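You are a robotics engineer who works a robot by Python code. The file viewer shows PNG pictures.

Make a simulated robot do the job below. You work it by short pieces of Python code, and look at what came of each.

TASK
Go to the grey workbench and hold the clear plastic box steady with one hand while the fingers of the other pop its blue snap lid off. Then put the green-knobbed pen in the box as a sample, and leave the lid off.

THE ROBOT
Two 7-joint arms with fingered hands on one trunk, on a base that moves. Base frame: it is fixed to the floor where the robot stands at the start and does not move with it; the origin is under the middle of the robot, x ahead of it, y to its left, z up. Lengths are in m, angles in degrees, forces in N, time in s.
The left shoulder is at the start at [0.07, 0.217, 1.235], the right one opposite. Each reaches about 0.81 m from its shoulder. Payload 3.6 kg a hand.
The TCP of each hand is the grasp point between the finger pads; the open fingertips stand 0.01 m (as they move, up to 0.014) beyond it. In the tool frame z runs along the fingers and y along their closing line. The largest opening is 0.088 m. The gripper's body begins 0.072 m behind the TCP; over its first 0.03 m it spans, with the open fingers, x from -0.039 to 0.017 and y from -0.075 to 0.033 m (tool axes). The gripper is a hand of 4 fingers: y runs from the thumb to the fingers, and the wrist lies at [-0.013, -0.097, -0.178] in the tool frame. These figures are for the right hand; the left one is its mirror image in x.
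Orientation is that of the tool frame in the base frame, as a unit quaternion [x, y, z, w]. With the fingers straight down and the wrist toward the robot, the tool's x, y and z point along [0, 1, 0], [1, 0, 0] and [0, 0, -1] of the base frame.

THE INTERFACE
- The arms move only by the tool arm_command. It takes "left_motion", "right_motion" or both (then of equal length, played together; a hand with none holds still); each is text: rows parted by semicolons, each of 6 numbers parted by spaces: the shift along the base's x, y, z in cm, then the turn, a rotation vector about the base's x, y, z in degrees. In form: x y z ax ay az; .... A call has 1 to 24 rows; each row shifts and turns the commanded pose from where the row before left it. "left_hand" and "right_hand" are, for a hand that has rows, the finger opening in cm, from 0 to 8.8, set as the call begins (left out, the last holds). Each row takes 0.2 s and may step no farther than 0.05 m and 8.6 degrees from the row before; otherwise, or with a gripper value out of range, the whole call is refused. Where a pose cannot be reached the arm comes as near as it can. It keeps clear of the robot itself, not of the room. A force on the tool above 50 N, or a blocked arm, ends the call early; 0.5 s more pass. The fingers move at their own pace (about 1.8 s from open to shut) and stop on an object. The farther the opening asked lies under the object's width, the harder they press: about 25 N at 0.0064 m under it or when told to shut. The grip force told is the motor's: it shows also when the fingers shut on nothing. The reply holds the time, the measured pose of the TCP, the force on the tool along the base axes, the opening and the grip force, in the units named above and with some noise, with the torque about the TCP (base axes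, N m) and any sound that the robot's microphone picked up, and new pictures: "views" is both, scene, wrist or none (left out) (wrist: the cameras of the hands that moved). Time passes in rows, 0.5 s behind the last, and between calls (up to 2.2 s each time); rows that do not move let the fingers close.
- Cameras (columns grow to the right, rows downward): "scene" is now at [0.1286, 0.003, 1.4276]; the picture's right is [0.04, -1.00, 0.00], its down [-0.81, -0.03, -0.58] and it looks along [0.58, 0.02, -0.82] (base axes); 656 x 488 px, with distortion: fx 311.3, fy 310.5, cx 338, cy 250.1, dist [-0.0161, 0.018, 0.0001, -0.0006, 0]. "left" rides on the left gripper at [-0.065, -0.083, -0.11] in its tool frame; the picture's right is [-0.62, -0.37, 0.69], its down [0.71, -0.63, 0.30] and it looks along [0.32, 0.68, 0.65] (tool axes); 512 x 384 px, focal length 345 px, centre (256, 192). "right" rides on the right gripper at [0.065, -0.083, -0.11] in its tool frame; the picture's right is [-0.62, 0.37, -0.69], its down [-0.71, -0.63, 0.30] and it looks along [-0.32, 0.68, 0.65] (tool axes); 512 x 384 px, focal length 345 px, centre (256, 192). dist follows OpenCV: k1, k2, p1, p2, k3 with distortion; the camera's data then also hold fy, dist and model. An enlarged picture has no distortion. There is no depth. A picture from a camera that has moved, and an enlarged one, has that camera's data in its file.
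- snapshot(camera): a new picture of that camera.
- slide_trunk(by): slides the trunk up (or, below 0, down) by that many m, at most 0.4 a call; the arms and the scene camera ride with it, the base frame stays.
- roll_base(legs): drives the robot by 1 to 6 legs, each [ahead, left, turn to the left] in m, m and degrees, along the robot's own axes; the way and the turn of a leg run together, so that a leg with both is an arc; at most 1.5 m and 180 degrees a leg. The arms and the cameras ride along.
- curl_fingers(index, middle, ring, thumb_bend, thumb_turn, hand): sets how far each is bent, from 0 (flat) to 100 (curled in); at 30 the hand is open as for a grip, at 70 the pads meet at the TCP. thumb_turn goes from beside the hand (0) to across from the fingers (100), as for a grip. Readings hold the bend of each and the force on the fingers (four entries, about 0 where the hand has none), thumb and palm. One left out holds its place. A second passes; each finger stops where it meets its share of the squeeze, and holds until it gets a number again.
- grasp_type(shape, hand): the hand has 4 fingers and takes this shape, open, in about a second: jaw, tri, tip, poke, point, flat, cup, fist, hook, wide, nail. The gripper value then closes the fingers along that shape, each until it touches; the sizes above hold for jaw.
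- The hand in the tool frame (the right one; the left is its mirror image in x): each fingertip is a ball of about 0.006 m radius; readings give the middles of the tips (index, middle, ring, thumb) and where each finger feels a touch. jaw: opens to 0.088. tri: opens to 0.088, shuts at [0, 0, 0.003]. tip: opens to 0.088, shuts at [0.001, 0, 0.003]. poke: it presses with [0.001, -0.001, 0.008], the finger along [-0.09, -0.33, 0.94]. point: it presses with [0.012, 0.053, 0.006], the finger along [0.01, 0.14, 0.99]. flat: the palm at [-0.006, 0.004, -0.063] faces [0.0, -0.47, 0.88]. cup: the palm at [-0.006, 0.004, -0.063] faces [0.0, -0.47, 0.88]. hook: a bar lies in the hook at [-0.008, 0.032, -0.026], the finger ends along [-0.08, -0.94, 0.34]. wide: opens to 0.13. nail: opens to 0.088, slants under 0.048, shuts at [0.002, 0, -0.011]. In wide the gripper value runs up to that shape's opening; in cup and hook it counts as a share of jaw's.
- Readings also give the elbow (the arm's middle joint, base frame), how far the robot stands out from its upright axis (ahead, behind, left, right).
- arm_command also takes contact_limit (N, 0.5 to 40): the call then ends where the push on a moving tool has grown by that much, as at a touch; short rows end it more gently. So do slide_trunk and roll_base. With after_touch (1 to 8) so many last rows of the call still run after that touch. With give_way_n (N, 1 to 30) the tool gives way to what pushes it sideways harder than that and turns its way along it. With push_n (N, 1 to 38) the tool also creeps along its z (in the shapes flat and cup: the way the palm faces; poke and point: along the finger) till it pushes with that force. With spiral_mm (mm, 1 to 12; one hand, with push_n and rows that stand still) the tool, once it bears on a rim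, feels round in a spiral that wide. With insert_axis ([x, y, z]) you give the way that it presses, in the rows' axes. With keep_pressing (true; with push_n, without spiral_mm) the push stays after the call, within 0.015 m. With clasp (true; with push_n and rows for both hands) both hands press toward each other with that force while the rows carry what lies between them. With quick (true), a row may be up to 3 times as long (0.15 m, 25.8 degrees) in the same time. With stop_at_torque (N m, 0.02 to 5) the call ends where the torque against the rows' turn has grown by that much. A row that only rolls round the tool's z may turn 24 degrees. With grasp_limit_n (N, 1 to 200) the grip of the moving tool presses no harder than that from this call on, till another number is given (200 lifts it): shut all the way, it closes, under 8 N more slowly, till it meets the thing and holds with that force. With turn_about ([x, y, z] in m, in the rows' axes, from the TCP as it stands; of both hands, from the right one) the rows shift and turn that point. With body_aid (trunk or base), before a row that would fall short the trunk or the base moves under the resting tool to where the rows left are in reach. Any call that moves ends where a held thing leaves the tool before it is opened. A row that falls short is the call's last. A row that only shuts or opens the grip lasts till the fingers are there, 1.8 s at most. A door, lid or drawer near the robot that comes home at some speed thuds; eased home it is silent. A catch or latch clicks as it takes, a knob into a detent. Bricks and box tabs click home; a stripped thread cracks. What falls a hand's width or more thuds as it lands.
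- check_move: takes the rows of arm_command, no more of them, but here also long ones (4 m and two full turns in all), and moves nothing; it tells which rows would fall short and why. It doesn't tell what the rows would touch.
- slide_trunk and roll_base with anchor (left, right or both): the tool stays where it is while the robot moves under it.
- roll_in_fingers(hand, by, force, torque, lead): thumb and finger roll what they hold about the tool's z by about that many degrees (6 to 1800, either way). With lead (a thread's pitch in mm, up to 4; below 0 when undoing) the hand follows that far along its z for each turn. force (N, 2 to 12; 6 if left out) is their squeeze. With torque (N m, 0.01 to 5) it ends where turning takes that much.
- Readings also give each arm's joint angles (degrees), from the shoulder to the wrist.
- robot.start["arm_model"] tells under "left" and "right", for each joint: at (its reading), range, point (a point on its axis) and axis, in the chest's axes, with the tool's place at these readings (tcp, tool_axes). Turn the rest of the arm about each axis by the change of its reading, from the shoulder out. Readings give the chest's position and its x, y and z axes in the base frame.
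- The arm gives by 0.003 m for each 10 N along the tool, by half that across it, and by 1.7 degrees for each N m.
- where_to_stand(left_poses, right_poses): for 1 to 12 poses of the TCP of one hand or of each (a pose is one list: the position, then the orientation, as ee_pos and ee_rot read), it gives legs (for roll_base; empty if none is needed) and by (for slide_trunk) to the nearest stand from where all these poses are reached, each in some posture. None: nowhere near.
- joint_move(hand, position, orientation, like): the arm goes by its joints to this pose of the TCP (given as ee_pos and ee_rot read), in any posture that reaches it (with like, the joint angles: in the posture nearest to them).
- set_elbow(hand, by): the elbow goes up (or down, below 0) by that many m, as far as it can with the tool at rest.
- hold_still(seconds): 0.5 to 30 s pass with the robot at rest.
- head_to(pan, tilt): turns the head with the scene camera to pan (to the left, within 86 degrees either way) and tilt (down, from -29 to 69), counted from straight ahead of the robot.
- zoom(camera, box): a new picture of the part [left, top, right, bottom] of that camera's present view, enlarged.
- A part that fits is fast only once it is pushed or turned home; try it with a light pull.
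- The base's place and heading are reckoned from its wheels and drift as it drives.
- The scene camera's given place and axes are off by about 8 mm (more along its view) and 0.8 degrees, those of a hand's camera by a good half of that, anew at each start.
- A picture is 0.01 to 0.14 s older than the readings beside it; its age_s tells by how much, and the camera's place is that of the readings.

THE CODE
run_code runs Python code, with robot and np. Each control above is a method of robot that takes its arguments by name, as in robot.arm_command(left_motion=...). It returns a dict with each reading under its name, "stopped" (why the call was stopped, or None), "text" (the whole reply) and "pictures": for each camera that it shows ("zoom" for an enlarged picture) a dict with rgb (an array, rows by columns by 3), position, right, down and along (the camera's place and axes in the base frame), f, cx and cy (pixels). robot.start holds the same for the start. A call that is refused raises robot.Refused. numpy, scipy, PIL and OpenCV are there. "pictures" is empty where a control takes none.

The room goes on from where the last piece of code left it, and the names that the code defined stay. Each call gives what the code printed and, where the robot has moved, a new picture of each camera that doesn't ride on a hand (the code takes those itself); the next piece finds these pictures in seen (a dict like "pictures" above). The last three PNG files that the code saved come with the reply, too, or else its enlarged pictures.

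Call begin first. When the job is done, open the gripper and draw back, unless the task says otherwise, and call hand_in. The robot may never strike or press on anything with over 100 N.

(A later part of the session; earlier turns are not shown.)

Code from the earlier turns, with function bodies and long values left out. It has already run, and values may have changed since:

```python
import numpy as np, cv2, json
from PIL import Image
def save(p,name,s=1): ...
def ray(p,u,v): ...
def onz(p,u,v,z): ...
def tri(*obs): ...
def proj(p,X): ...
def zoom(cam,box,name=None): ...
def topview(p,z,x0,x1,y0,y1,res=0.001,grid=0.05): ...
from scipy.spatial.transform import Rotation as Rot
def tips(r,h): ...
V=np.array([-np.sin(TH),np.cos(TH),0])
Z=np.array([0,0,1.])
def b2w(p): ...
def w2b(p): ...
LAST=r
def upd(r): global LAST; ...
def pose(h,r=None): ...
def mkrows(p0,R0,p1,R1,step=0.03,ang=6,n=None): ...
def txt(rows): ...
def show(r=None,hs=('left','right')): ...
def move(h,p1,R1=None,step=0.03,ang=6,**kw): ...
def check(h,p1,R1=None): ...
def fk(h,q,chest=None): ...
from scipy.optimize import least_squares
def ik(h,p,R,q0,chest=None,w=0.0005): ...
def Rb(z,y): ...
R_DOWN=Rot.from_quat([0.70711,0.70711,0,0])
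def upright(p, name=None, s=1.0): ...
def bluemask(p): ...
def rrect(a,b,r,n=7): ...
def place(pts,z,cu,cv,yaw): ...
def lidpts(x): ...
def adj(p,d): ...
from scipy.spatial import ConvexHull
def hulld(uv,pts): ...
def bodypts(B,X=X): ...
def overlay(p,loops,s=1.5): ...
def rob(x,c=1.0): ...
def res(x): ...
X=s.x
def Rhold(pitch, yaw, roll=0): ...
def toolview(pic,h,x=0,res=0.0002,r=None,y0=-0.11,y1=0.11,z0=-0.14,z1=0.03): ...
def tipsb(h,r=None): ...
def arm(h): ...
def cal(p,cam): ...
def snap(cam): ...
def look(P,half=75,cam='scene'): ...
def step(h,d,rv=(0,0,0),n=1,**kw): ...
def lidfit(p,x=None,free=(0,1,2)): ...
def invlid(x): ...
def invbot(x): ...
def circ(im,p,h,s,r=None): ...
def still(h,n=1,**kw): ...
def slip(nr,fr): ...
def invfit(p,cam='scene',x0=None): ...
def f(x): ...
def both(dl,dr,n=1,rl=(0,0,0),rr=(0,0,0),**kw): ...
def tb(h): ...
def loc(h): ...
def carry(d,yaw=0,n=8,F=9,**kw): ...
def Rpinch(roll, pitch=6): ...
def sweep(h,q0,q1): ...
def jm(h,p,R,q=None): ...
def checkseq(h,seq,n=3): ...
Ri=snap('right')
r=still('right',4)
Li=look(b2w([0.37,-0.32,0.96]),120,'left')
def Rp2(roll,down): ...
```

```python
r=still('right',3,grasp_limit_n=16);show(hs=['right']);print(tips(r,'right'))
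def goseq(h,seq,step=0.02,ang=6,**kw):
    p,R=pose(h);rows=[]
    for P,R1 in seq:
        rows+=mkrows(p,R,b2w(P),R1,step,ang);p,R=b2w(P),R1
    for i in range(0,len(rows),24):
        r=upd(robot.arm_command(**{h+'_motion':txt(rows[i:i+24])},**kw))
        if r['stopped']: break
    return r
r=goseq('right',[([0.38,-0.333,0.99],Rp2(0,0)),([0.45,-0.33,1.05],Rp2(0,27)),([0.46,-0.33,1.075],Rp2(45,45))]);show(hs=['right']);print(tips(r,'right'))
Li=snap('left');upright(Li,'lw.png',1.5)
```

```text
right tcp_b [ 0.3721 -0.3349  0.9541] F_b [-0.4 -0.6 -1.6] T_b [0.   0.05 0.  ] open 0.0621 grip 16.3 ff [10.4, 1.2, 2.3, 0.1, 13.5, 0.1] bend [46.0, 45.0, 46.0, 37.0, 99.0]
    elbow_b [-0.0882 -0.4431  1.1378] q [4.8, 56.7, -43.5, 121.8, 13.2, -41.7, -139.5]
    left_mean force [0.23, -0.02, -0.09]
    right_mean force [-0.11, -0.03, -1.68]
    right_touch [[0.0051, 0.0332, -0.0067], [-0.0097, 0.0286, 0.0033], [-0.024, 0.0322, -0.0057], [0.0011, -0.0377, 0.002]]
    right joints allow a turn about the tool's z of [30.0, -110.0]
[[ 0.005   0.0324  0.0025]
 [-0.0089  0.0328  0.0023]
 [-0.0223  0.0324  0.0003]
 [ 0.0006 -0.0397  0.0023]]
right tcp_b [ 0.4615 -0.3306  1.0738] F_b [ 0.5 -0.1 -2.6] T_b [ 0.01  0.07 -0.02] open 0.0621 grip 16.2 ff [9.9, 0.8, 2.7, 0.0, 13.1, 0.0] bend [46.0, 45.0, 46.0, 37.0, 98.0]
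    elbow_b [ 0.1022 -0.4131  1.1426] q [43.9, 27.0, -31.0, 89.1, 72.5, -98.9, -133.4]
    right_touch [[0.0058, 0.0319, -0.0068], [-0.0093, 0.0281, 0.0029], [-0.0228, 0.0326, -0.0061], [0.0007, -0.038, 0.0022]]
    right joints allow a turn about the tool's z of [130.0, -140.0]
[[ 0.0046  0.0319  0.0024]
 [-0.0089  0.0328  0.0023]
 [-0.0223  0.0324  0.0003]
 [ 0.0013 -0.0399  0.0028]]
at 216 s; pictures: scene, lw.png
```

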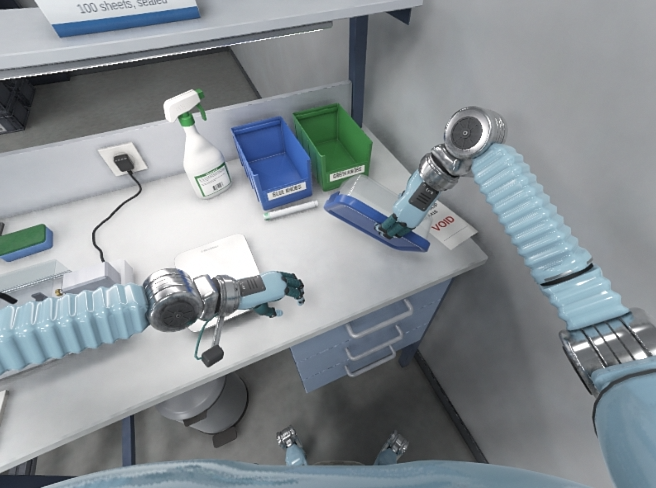

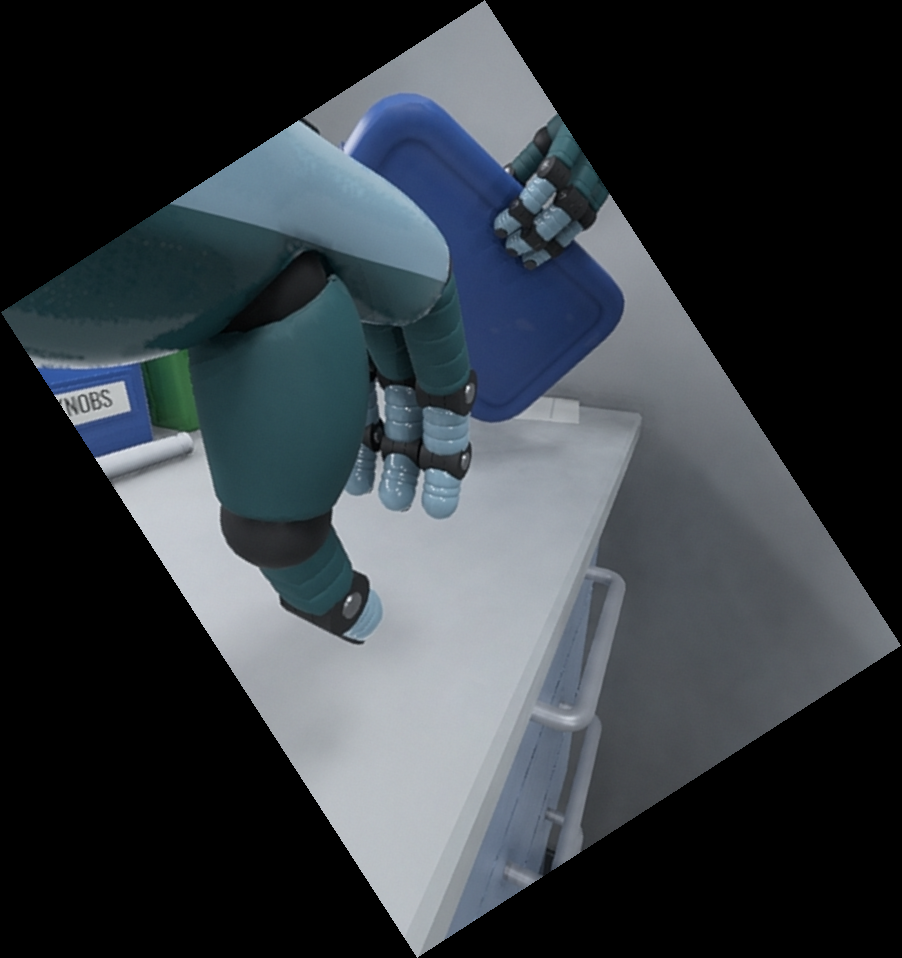

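```python
r=goseq('right',[([0.46,-0.33,1.075],Rp2(90,45)),([0.46,-0.33,1.075],Rp2(135,45)),([0.45,-0.335,1.05],Rp2(180,27)),([0.40,-0.345,1.0],Rp2(180,5))]);show(hs=['right']);print(tips(r,'right'))
Li=look(b2w([0.42,-0.34,1.0]),150,'left');upright(Li,'lw.png',1.5)
Su=look(b2w([0.43,-0.34,1.0]),90);save(Su,'si.png',1.3)
```

```text
right tcp_b [ 0.3995 -0.347   0.999 ] F_b [-0.1  0.2 -1.2] T_b [-0.01  0.08 -0.01] open 0.0626 grip 15.9 ff [10.1, 0.6, 1.8, 0.0, 14.3, 0.1] bend [46.0, 45.0, 46.0, 37.0, 99.0]
    elbow_b [-0.0381 -0.2152  1.0244] q [-9.6, -1.8, 4.4, 82.1, 153.2, -61.6, -148.4]
    right_touch [[0.0061, 0.0321, -0.0058], [-0.0088, 0.0285, 0.0026], [-0.0228, 0.031, -0.0045], [0.0009, -0.0379, 0.0024]]
    right joints allow a turn about the tool's z of [10.0, -70.0]
[[ 0.0054  0.0326  0.0048]
 [-0.0089  0.0328  0.0023]
 [-0.0223  0.0324  0.0003]
 [ 0.0002 -0.0409  0.003 ]]
at 226 s; pictures: scene, lw.png, si.png
```

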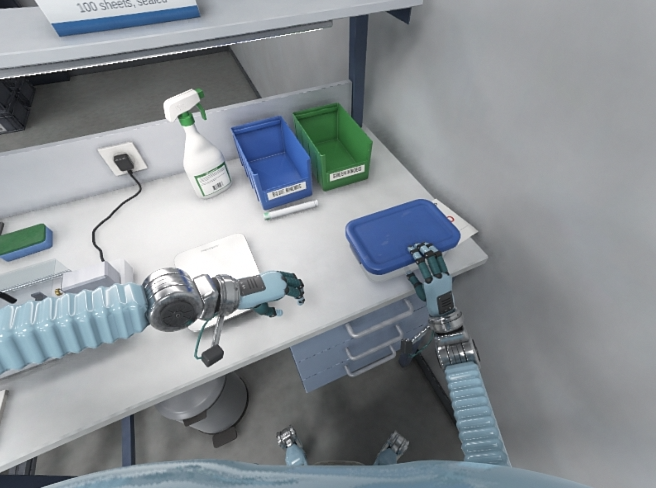

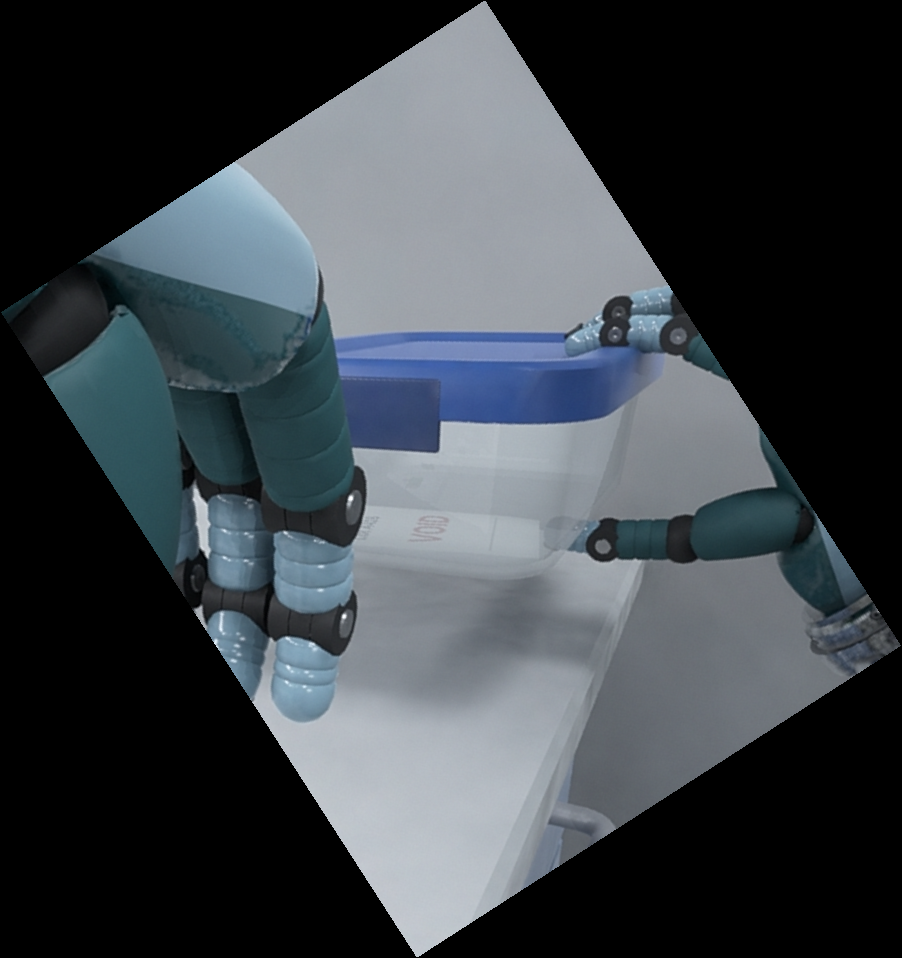

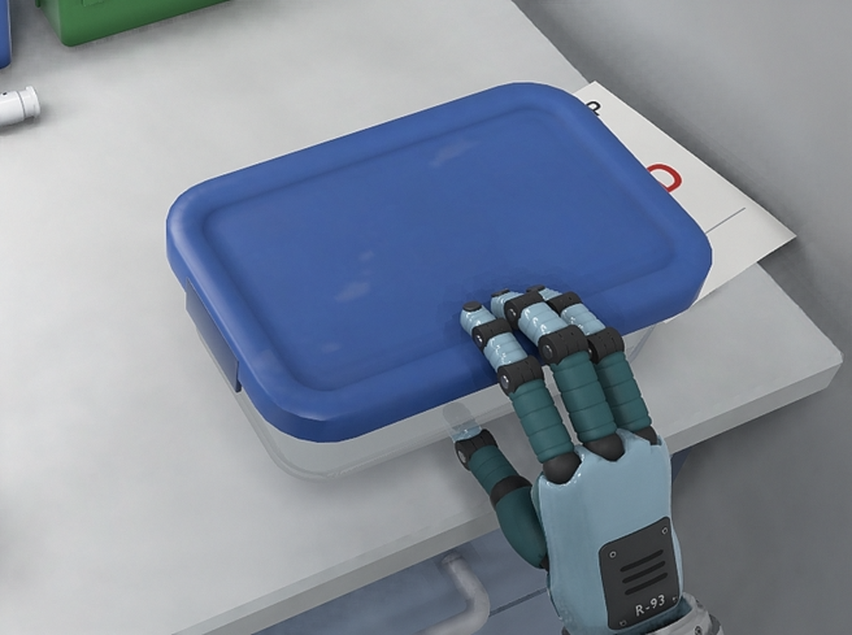

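```python
r=goseq('right',[([0.362,-0.348,0.965],Rp2(180,2)),([0.362,-0.348,0.947],Rp2(180,2))],step=0.008);show(hs=['right'])
for i in range(10):
    r=step('right',[0,0,-0.002],n=1);r=still('right',2)
    print(tb('right'),w2b(r['right_mean force']).round(1),w2b(r['right_ft_torque']).round(2),r['right_finger forces'])
    if r['right_mean force'][2]>0.3: break
print(tipsb('right'))
Li=look(b2w([0.39,-0.34,0.93]),130,'left');upright(Li,'lw.png',1.6)
Ri=snap('right');upright(Ri,'rw.png',1.5)
```

```text
right tcp_b [ 0.3613 -0.3455  0.9475] F_b [ 1.2 -0.5 -1.4] T_b [0.02 0.08 0.01] open 0.0618 grip 15.7 ff [10.0, 0.6, 1.8, 0.0, 14.2, 0.0] bend [47.0, 45.0, 46.0, 37.0, 99.0]
    elbow_b [-0.0321 -0.2203  1.0251] q [-7.9, -1.3, 7.0, 67.5, 155.8, -77.2, -152.4]
    right_touch [[0.0055, 0.0323, -0.0057], [-0.0083, 0.028, 0.0028], [-0.0228, 0.0297, -0.0044], [0.0008, -0.0378, 0.0016]]
    right joints allow a turn about the tool's z of [10.0, -40.0]
[ 0.361  -0.3459  0.9451] [-0.  -0.1 -1.5] [0.01 0.12 0.03] [9.9, 0.7, 1.9, 0.0, 14.3, 0.0]
[ 0.3608 -0.3456  0.9435] [-0.1  0.2 -1.8] [0.02 0.1  0.  ] [10.0, 0.7, 1.9, 0.1, 14.3, 0.0]
[ 0.3617 -0.347   0.9416] [-0.1 -0.3 -1.4] [-0.01  0.12  0.  ] [9.9, 0.6, 1.9, 0.1, 14.3, 0.0]
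[ 0.3609 -0.346   0.9405] [-0.4 -0.2 -1.3] [-0.    0.13  0.03] [9.8, 0.7, 2.1, 0.1, 14.5, 0.0]
[ 0.3616 -0.3449  0.9373] [-0.2 -0.1 -1.2] [0.   0.1  0.01] [9.9, 0.6, 2.0, 0.1, 14.3, 0.0]
[ 0.3624 -0.3459  0.936 ] [-0.6  0.5 -1.1] [-0.03  0.08  0.  ] [9.7, 0.7, 2.2, 0.1, 14.0, 0.0]
[ 0.363  -0.3461  0.9372] [-0.7  0.3  2.5] [-0.04  0.03  0.  ] [10.5, 1.4, 2.6, 0.1, 12.2, 0.0]
[[ 0.3633 -0.3408  0.9705]
 [ 0.3634 -0.3557  0.9707]
 [ 0.3612 -0.3695  0.9696]
 [ 0.3682 -0.3465  0.898 ]]
at 239 s; pictures: scene, lw.png, rw.png
```

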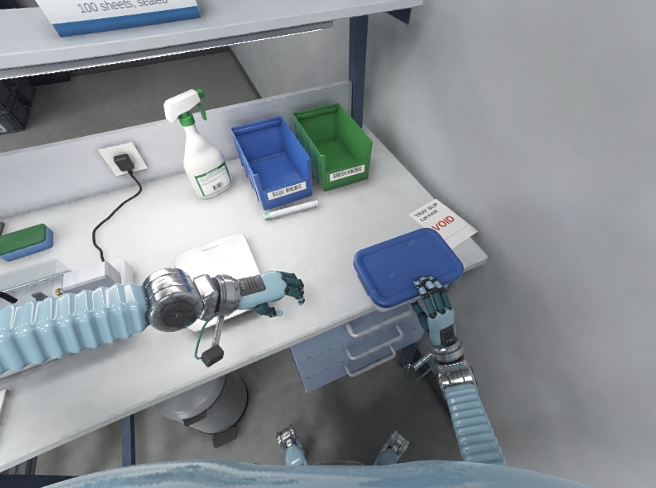

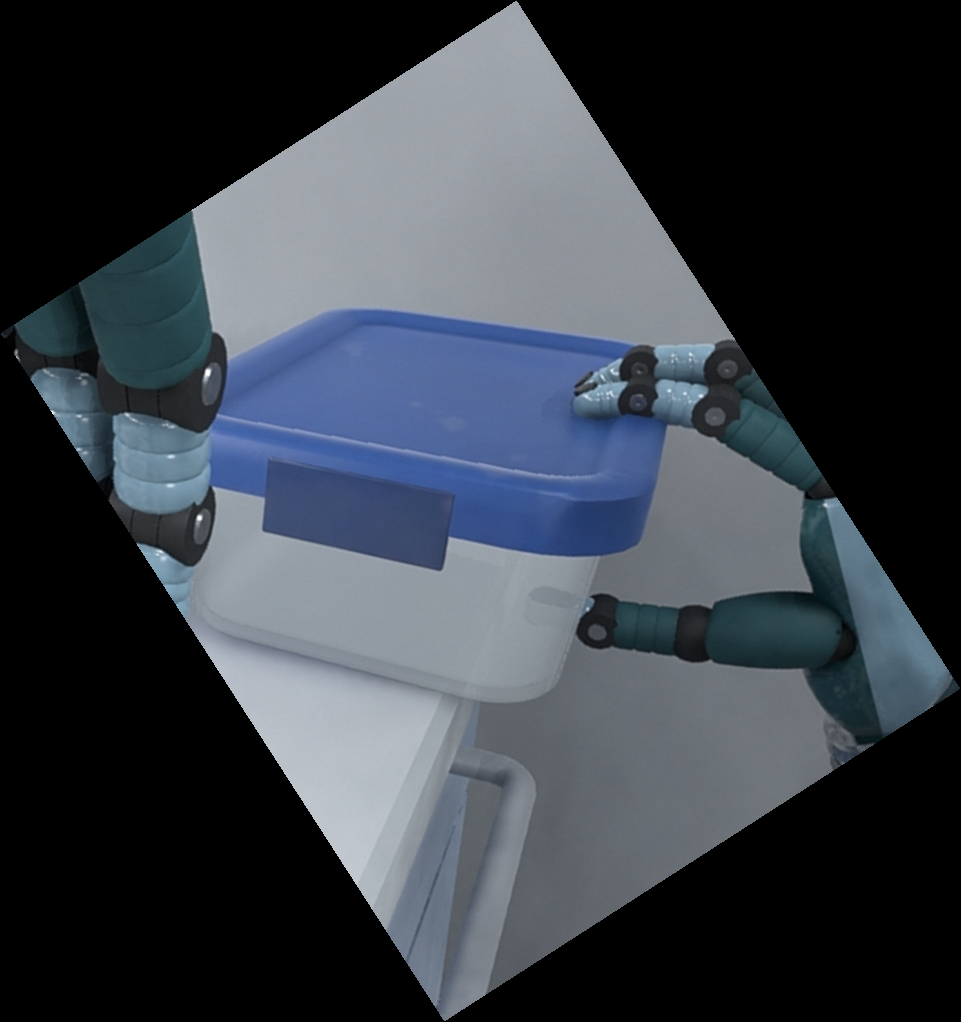

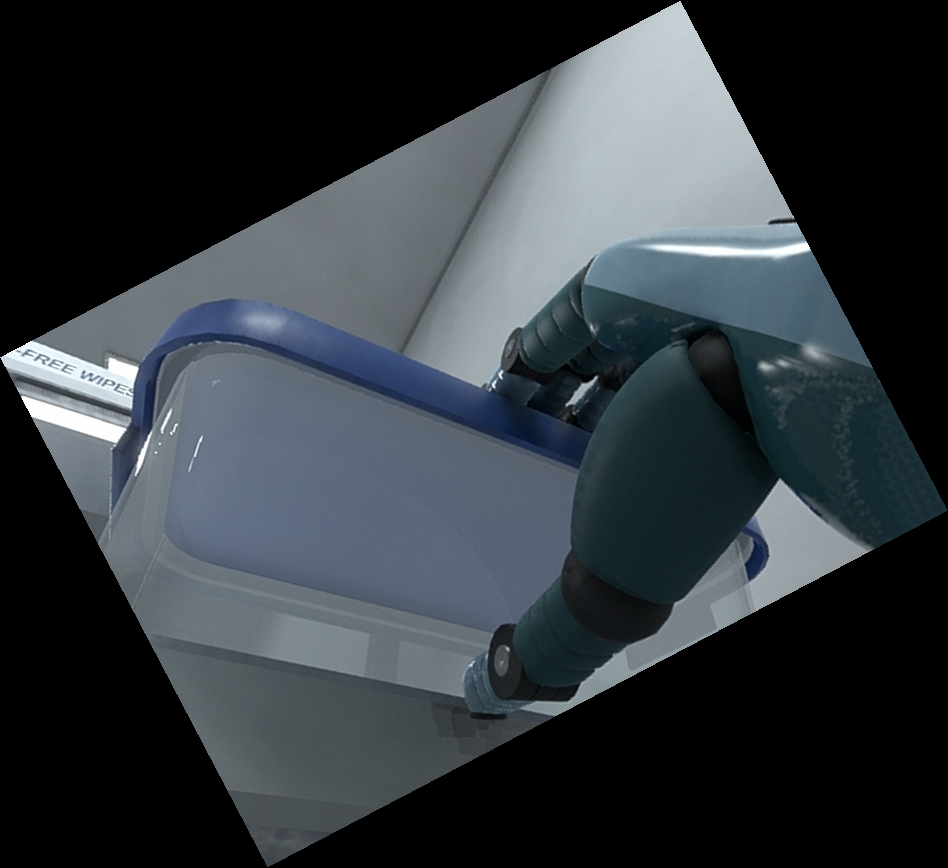

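```python
r=step('right',[0.001,0,0.0005],n=1)
r=still('right',3,grasp_limit_n=6);show(hs=['right'])
r=still('right',3,right_hand=7.0);show(hs=['right']);print(tipsb('right'))
r=still('right',4,right_hand=8.8);show(hs=['right']);print(tipsb('right'))
Li=look(b2w([0.39,-0.34,0.93]),130,'left');upright(Li,'lw.png',1.6)
Ri=snap('right');upright(Ri,'rw.png',1.5)
```

```text
right tcp_b [ 0.3628 -0.3462  0.937 ] F_b [0.6 0.4 2. ] T_b [-0.04  0.05  0.02] open 0.065 grip 6.4 ff [5.6, 0.0, 1.3, 0.1, 4.7, 0.0] bend [45.0, 43.0, 45.0, 37.0, 98.0]
    elbow_b [-0.0255 -0.226   1.0256] q [-5.8, -1.2, 7.4, 62.8, 155.6, -79.9, -153.3]
    left_mean force [0.12, 0.08, -0.21]
    right_mean force [-1.13, 0.1, 2.36]
    right_touch [[0.0065, 0.0339, -0.0151], None, [-0.0231, 0.0321, -0.0051], [0.0011, -0.0376, 0.0031]]
    right joints allow a turn about the tool's z of [10.0, -40.0]
right tcp_b [ 0.3626 -0.3459  0.9361] F_b [1.1 0.5 0.8] T_b [0.03 0.03 0.03] open 0.0663 grip 0.1 ff [1.8, 0.0, 0.0, 0.1, 1.1, 0.1] bend [42.0, 41.0, 43.0, 38.0, 98.0]
    elbow_b [-0.0255 -0.226   1.0256] q [-5.7, -1.3, 7.4, 62.7, 155.6, -79.8, -153.4]
    left_mean force [0.01, -0.07, 0.22]
    right_mean force [-0.45, 0.23, 1.68]
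    right_touch [[0.0059, 0.0352, -0.0164], None, None, [0.0, -0.0365, 0.0025]]
    right joints allow a turn about the tool's z of [10.0, -40.0]
[[ 0.363  -0.3415  0.9722]
 [ 0.3629 -0.3554  0.9729]
 [ 0.3602 -0.3689  0.9733]
 [ 0.3684 -0.3457  0.896 ]]
right tcp_b [ 0.3628 -0.3458  0.9363] F_b [ 0.1 -0.   0.7] T_b [ 0.    0.01 -0.01] open 0.0854 grip 0.0 ff [0.0, 0.0, 0.0, 0.0, 0.0, 0.0] bend [32.0, 30.0, 30.0, 29.0, 97.0]
    elbow_b [-0.0255 -0.226   1.0256] q [-5.7, -1.3, 7.4, 62.6, 155.6, -79.9, -153.4]
    left_mean force [0.1, -0.15, 0.02]
    right_mean force [0.02, 0.09, 0.19]
    right joints allow a turn about the tool's z of [10.0, -40.0]
[[ 0.3613 -0.3413  0.986 ]
 [ 0.3631 -0.3543  0.9868]
 [ 0.359  -0.3687  0.986 ]
 [ 0.3677 -0.3462  0.8863]]
at 246 s; pictures: scene, lw.png, rw.png
```

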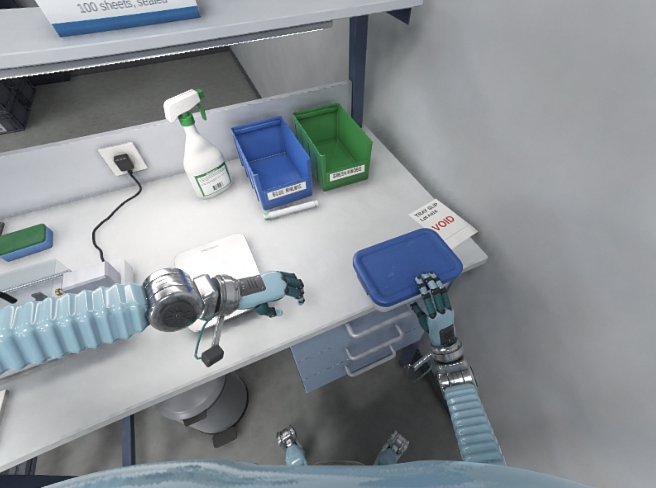

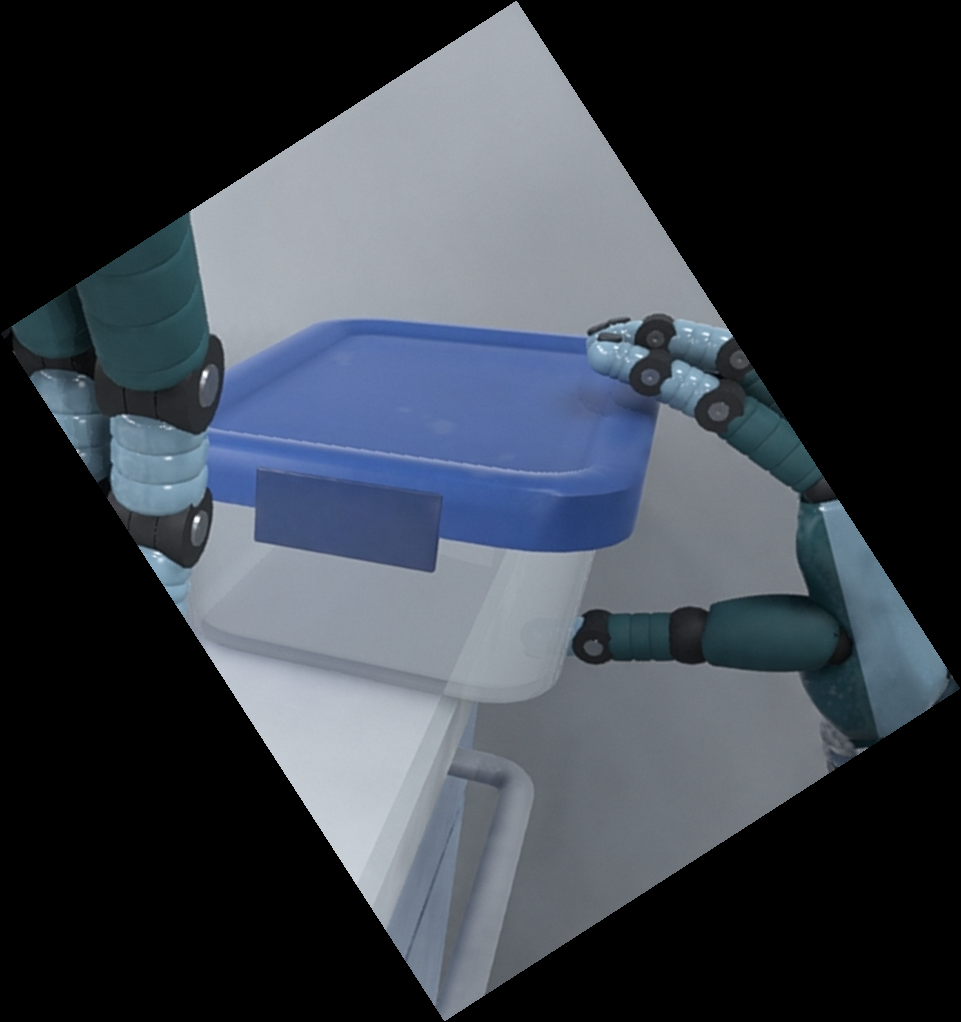

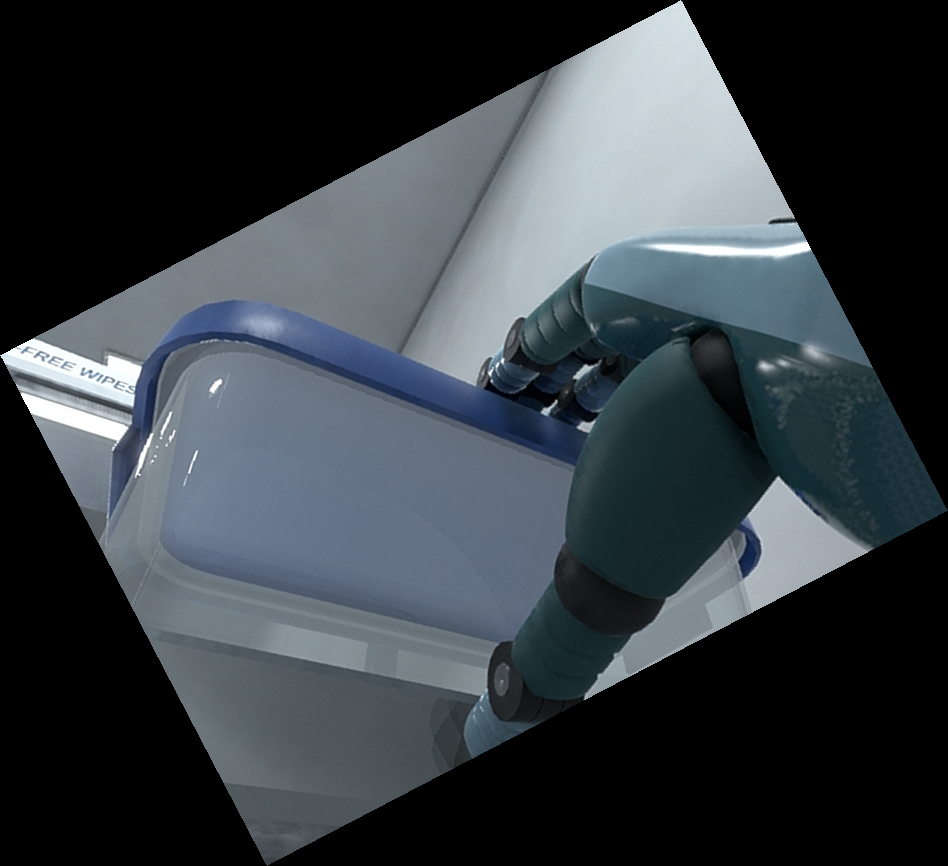

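```python
move('right',b2w([0.318,-0.348,0.937]),step=0.012)
def Rfront(pitch,yaw=0):
    t=np.radians(pitch);return Rot.from_rotvec(Z*yaw,degrees=True)*Rb([np.cos(t),0,-np.sin(t)],[0,0,1])
move('right',b2w([0.305,-0.35,0.946]),Rfront(18),right_hand=2.0,grasp_limit_n=200);still('right',3)
def upfit(p,x0,cam='scene',ret=False):
    m=bluemask(p);c=max(cv2.findContours(m,cv2.RETR_EXTERNAL,cv2.CHAIN_APPROX_NONE)[0],key=len)[:,0].astype(float)
    eq=ConvexHull(c).equations;d=(c@eq[:,:2].T+eq[:,2]).max(1);c=c[d>-2][::3];pc=cal(p,cam)
    f=lambda y:hulld(proj(pc,lidpts(np.r_[y,X[3:8]])),c)
    s=least_squares(f,x0,x_scale=0.01,loss='soft_l1');s=least_squares(f,s.x,x_scale=0.01,loss='cauchy')
    return s.x,float(np.median(np.abs(s.fun)))
def boxpose(x0,name=None):
    global Su
    Su=look(b2w([x0[0],x0[1],0.95]),90);x,e=upfit(Su,x0)
    if name: l=lidpts(np.r_[x,X[3:8]]);Image.fromarray(overlay(cal(Su,'scene'),[l[:28],l[56:]])).save(name)
    print('box',x[:2],'yaw',round(np.degrees(x[2]),1),'res',round(e,2));return x
xb=boxpose([0.41,-0.353,0],'si.png');show(hs=['right']);print(tipsb('right'))
```

```text
box [ 0.4124 -0.3522] yaw -0.6 res 0.56
right tcp_b [ 0.3052 -0.35    0.9463] F_b [0.8 0.6 1.1] T_b [ 0.   -0.04 -0.02] open 0.0176 grip 0.0 ff [0.0, 0.0, 0.1, 0.1, 0.0, 0.1] bend [61.0, 61.0, 61.0, 62.0, 100.0]
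    elbow_b [-0.1365 -0.2013  1.05  ] q [-29.3, 3.3, 8.6, 97.9, 146.1, -51.5, -138.9]
    left_mean force [0.25, 0.12, 0.11]
    right_mean force [0.3, 0.09, 0.01]
    right joints allow a turn about the tool's z of [20.0, -310.0]
[[ 0.3141 -0.3452  0.9598]
 [ 0.3139 -0.3581  0.9601]
 [ 0.3108 -0.3731  0.9623]
 [ 0.3028 -0.3496  0.9294]]
at 249 s; pictures: scene, si.png
```

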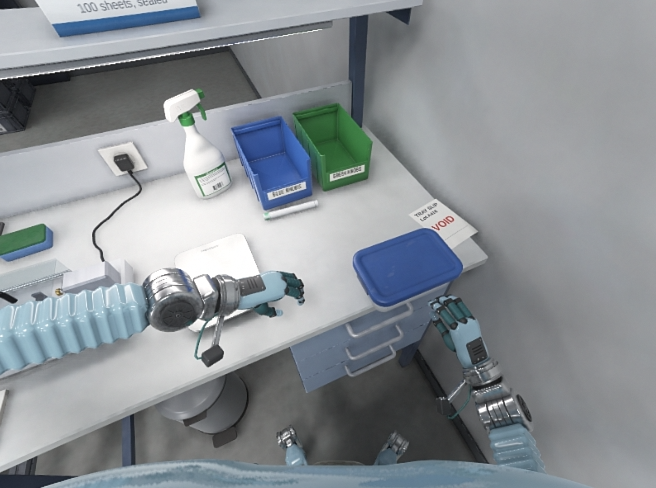

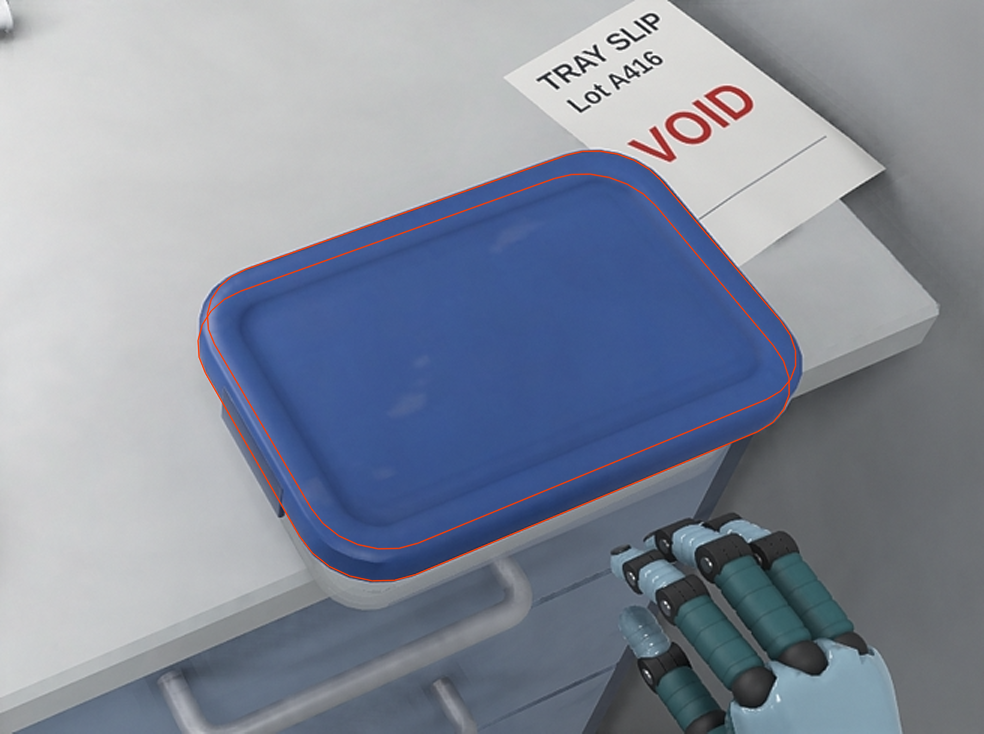

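```python
r=move('right',b2w([0.322,-0.3505,0.947]),Rfront(18),step=0.006)
r=move('right',b2w([0.365,-0.3505,0.947]),Rfront(18),step=0.003);show(hs=['right']);print(tipsb('right'))
xb=boxpose([0.45,-0.353,0])
if abs(np.degrees(xb[2]))<4 and not r['stopped']:
    dv=-np.clip(np.degrees(xb[2]),-3,3)*-0.0015
    r=move('right',b2w([0.408,-0.3505+dv,0.947]),Rfront(18),step=0.003);show(hs=['right']);print(tipsb('right'))
xb=boxpose([tb('right')[0]+0.085,-0.353,0],'si.png')
```

```text
right tcp_b [ 0.3662 -0.351   0.946 ] F_b [-0.3 -0.9  0. ] T_b [ 0.01 -0.    0.02] open 0.0182 grip 0.1 ff [0.5, 0.0, 0.0, 0.0, 0.0, 0.1] bend [61.0, 61.0, 61.0, 62.0, 100.0]
    elbow_b [-0.0916 -0.2112  1.0374] q [-19.4, 2.2, 5.0, 91.5, 143.8, -46.3, -139.7]
    right_touch [[0.0078, 0.0168, 0.0095], None, None, None]
    right joints allow a turn about the tool's z of [20.0, -310.0]
[[ 0.374  -0.347   0.9598]
 [ 0.3745 -0.3597  0.9595]
 [ 0.3718 -0.3741  0.962 ]
 [ 0.3637 -0.3506  0.9291]]
box [ 0.4505 -0.3545] yaw -1.8 res 0.53
right tcp_b [ 0.4082 -0.3549  0.9448] F_b [-1.3 -0.7  0.5] T_b [ 0.03 -0.    0.01] open 0.0184 grip 0.1 ff [0.4, 0.2, 0.0, 0.0, 0.0, 0.0] bend [61.0, 61.0, 61.0, 62.0, 100.0]
    elbow_b [-0.0539 -0.2212  1.0276] q [-11.7, 0.8, 4.0, 85.0, 141.9, -45.3, -139.8]
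    right_touch [[0.006, 0.0162, 0.0101], None, None, None]
    right joints allow a turn about the tool's z of [10.0, -320.0]
[[ 0.4166 -0.3501  0.9593]
 [ 0.4167 -0.3642  0.9594]
 [ 0.4138 -0.378   0.9609]
 [ 0.4057 -0.3546  0.9279]]
box [ 0.4918 -0.3561] yaw -0.9 res 0.44
at 257 s; pictures: scene, si.png
```

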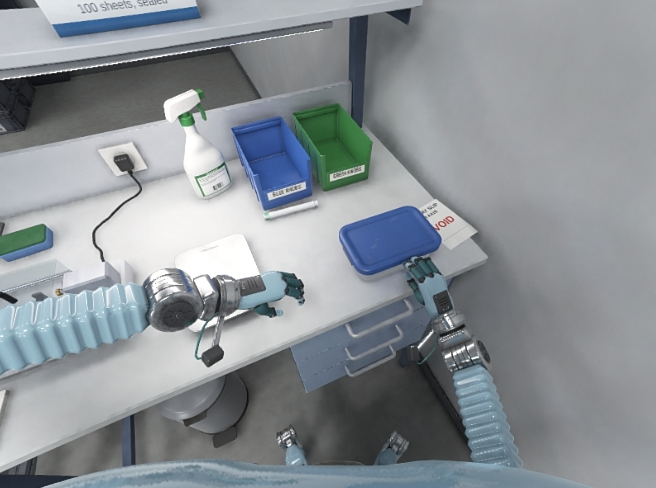

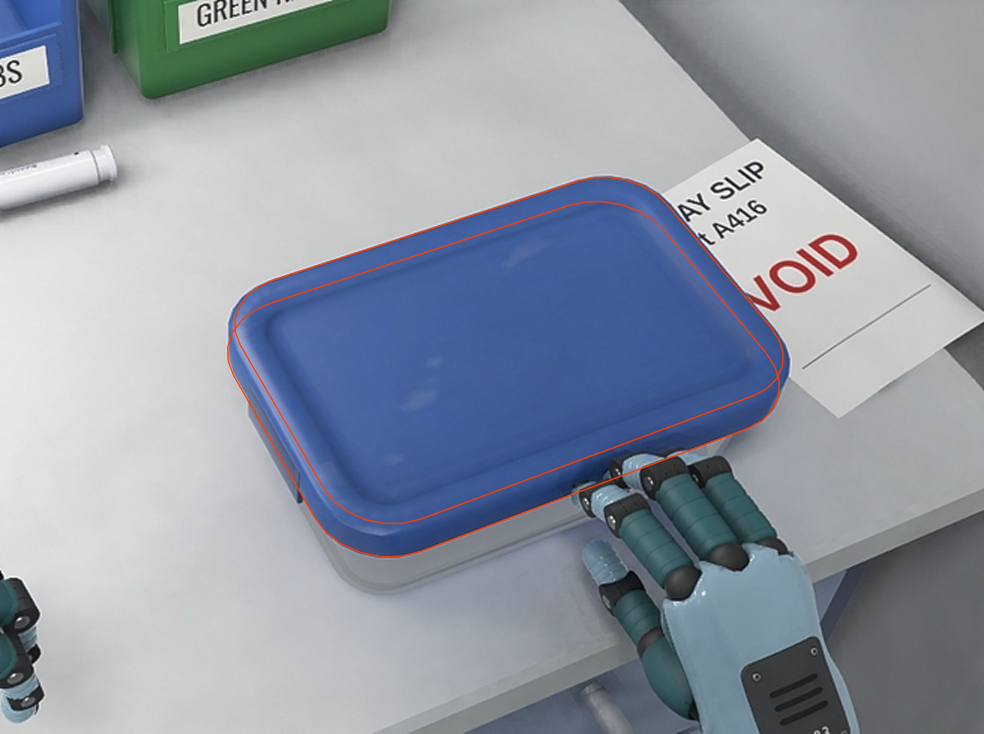

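```python
def Rsup(pitch,yaw): return Rot.from_rotvec(Z*yaw,degrees=True)*Rpinch(0,pitch)
move('right',b2w([0.37,-0.35,0.955]),step=0.012)
seq=[([0.38,-0.34,1.03],Rp2(180,12)),([0.40,-0.33,1.05],Rp2(120,20)),([0.40,-0.33,1.05],Rp2(60,20)),([0.38,-0.31,1.03],Rsup(10,-10)),([0.375,-0.29,0.99],Rsup(10,-22))]
print(checkseq('right',seq+[([0.425,-0.27,0.962],Rsup(10,-22))]))
r=goseq('right',seq,step=0.03,ang=8);show(hs=['right'])
still('right',4,right_hand=3.2);print(tipsb('right'),tips(LAST,'right'))
move('left',pose('left')[0]+[0,0,0.07])
Rh=Rhold(16.5,3,0)
print(w2b(Rhold(16.5,3,3).apply([0,-0.07,0])))
print(checkseq('left',[([0.47,-0.13,1.06],Rot.from_euler('z',-35,degrees=True)*Rot.from_euler('y',-10,degrees=True)*R_DOWN),([0.49,-0.18,1.05],Rh),([0.49,-0.21,0.925],Rh),([0.49,-0.29,0.925],Rh)]))
```

```text
every row is in reach
right fingertips at the last pose, as now bent (base frame): [[0.499, -0.074, 0.945], [0.5, -0.06, 0.945], [0.495, -0.046, 0.945], [0.505, -0.068, 0.978]]
right tcp_b [ 0.3762 -0.2909  0.989 ] F_b [ 0.2 -0.3  0.2] T_b [-0.03 -0.01  0.02] open 0.0184 grip 0.0 ff [0.0, 0.0, 0.0, 0.1, 0.0, 0.0] bend [61.0, 61.0, 61.0, 62.0, 100.0]
    elbow_b [-0.0377 -0.3968  1.0794] q [10.3, 38.6, -49.9, 126.9, -3.5, -76.7, -121.5]
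    right joints allow a turn about the tool's z of [250.0, -90.0]
[[ 0.3727 -0.2949  0.9663]
 [ 0.3769 -0.2816  0.966 ]
 [ 0.3806 -0.268   0.9668]
 [ 0.3818 -0.2931  1.0109]] [[ 0.0052  0.0222  0.003 ]
 [-0.0087  0.0227  0.002 ]
 [-0.0226  0.0222  0.0002]
 [ 0.0002 -0.0231  0.0029]]
[-0.0699 -0.0026 -0.0035]
every row is in reach
left fingertips at the last pose, as now bent (base frame): [[0.588, -0.054, 0.93], [0.586, -0.05, 0.917], [0.583, -0.044, 0.904], [0.549, -0.072, 0.925]]
at 267 s; pictures: scene
```

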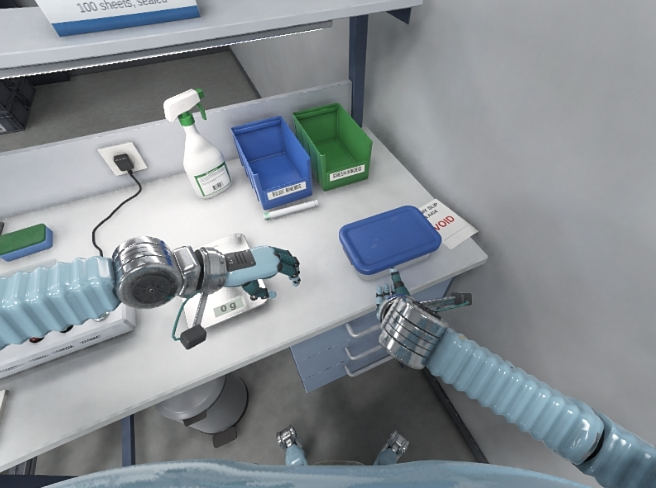

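```python
Rh=Rhold(16.5,2,3)
r=goseq('left',[([0.47,-0.13,1.06],Rot.from_euler('z',-35,degrees=True)*Rot.from_euler('y',-10,degrees=True)*R_DOWN),([0.49,-0.18,1.05],Rh)],step=0.03,ang=8)
upd(robot.grasp_type(shape='wide',hand='left'))
r=move('left',b2w([0.487,-0.215,0.95]),Rh,step=0.02,left_hand=13.0);show(hs=['left']);print(arm('left')[3:])
r=move('left',b2w([0.487,-0.225,0.9235]),Rh,step=0.004,contact_limit=4);show(hs=['left']);print(tipsb('left'),arm('left')[3:])
if not r['stopped']:
    r=move('left',b2w([0.488,-0.28,0.9235]),Rh,step=0.005,contact_limit=4);show(hs=['left']);print(tipsb('left'))
Li=snap('left');upright(Li,'lw.png',1.6)
Ri=snap('right');upright(Ri,'rw.png',1.6)
```

```text
left tcp_b [ 0.4867 -0.2136  0.9488] F_b [ 0.1  1.1 -0.3] T_b [-0.    0.02 -0.06] open 0.1302 grip 0.0 ff [0.0, 0.0, 0.0, 0.0, 0.1, 0.1] bend [13.0, 15.0, 12.0, 0.0, 100.0]
    elbow_b [0.2091 0.2241 1.0388] q [0.4, 18.7, -33.5, 95.3, -35.0, -10.3, 129.3]
    left joints allow a turn about the tool's z of [310.0, -160.0]
[[ 0.2069  0.2238  1.0371]
 [ 0.2667  0.1426  1.0005]
 [ 0.3823 -0.0431  0.9823]
 [ 0.4169 -0.0844  0.9717]]
left tcp_b [ 0.4867 -0.2258  0.9235] F_b [-0.7 -0.7 -0.6] T_b [ 0.    0.   -0.01] open 0.1302 grip 0.1 ff [0.0, 0.1, 0.0, 0.0, 0.1, 0.0] bend [13.0, 15.0, 12.0, 0.0, 100.0]
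    elbow_b [0.1968 0.2002 1.0325] q [0.4, 12.9, -31.1, 88.1, -37.7, -5.3, 127.8]
    left joints allow a turn about the tool's z of [20.0, -170.0]
[[ 0.5563 -0.2134  0.9345]
 [ 0.5574 -0.2102  0.9213]
 [ 0.5579 -0.205   0.9086]
 [ 0.4159 -0.214   0.9239]] [[ 0.1964  0.1994  1.0313]
 [ 0.2578  0.1227  0.9884]
 [ 0.3835 -0.0545  0.9573]
 [ 0.4177 -0.0961  0.9463]]
left tcp_b [ 0.4891 -0.2807  0.924 ] F_b [ 0.3 -0.   0.5] T_b [-0.01 -0.02  0.01] open 0.1302 grip 0.1 ff [0.1, 0.1, 0.1, 0.1, 0.0, 0.0] bend [13.0, 15.0, 12.0, 0.0, 100.0]
    elbow_b [0.1989 0.1447 1.0313] q [5.2, 2.5, -30.1, 78.7, -40.9, -4.6, 123.7]
    left joints allow a turn about the tool's z of [0.0, -180.0]
[[ 0.5585 -0.2685  0.9361]
 [ 0.5598 -0.2653  0.9229]
 [ 0.5605 -0.26    0.9102]
 [ 0.4183 -0.2687  0.9235]]
at 279 s; pictures: scene, lw.png, rw.png
```

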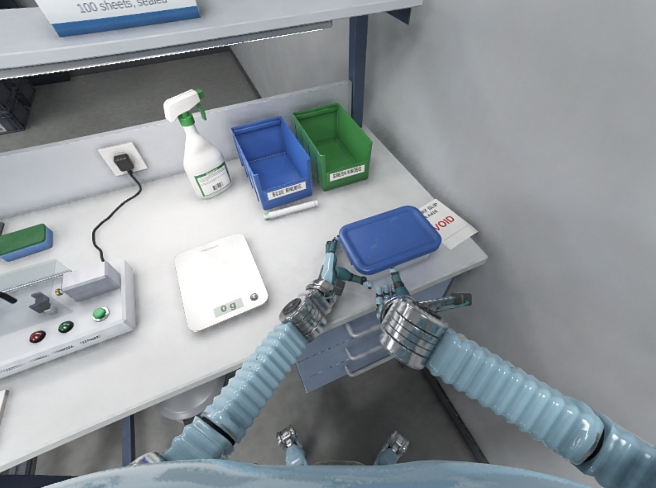

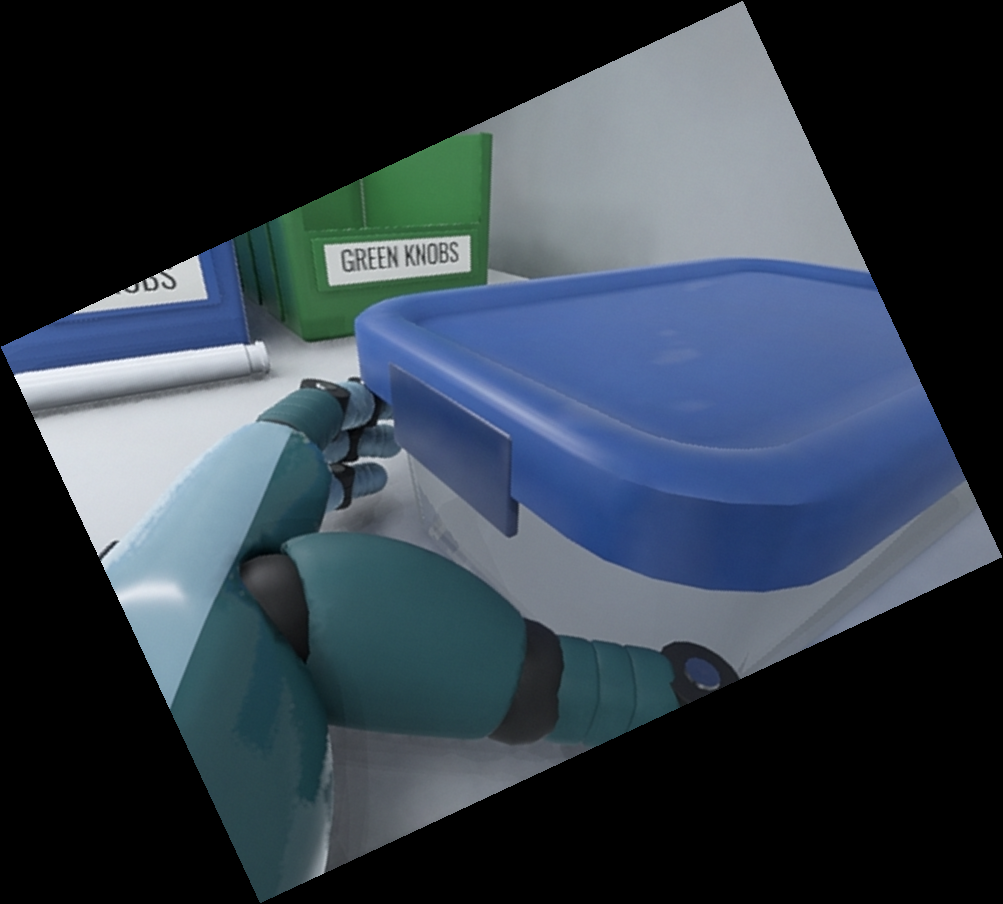

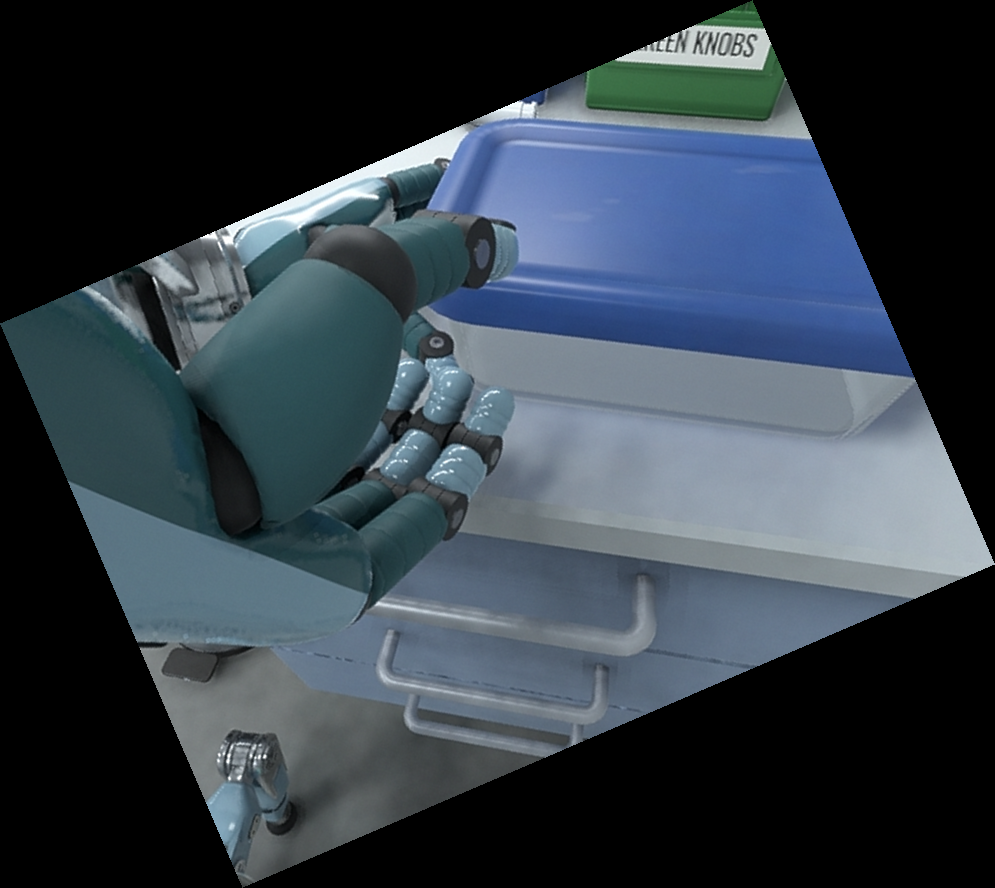

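```python
for i in range(10):
    r=step('left',[0,-0.002,0],n=1)
    print(tb('left'),r['left_finger forces'],r.get('left_touch'),r['stopped'])
    if max(r['left_finger forces'])>0.25 or r['stopped'] or r.get('left_touch'): break
print(tipsb('left'))
xb=boxpose(xb,'si.png')
Li=snap('left');upright(Li,'lw.png',1.6)
```

```text
[ 0.49   -0.2823  0.9233] [0.0, 0.0, 0.2, 0.0, 0.0, 0.0] None None
[ 0.4894 -0.2849  0.9231] [0.0, 0.1, 0.0, 0.0, 0.0, 0.1] None None
[ 0.4881 -0.2874  0.924 ] [0.1, 0.0, 0.0, 0.0, 0.2, 0.0] None None
[ 0.4881 -0.289   0.9239] [0.0, 0.0, 0.0, 0.0, 0.0, 0.1] None None
[ 0.4879 -0.2895  0.9246] [0.1, 0.0, 0.0, 0.1, 0.1, 0.0] None None
[ 0.4905 -0.2901  0.9241] [0.2, 0.0, 0.1, 0.0, 0.1, 0.0] None None
[ 0.4896 -0.2943  0.924 ] [0.4, 0.0, 0.1, 0.1, 0.0, 0.1] [[-0.014, 0.047, -0.0464], None, None, None] None
[[ 0.5591 -0.282   0.9358]
 [ 0.5604 -0.2787  0.9226]
 [ 0.561  -0.2735  0.9099]
 [ 0.4188 -0.2825  0.9238]]
box [ 0.4919 -0.3577] yaw -1.1 res 0.42
at 282 s; pictures: scene, si.png, lw.png
```

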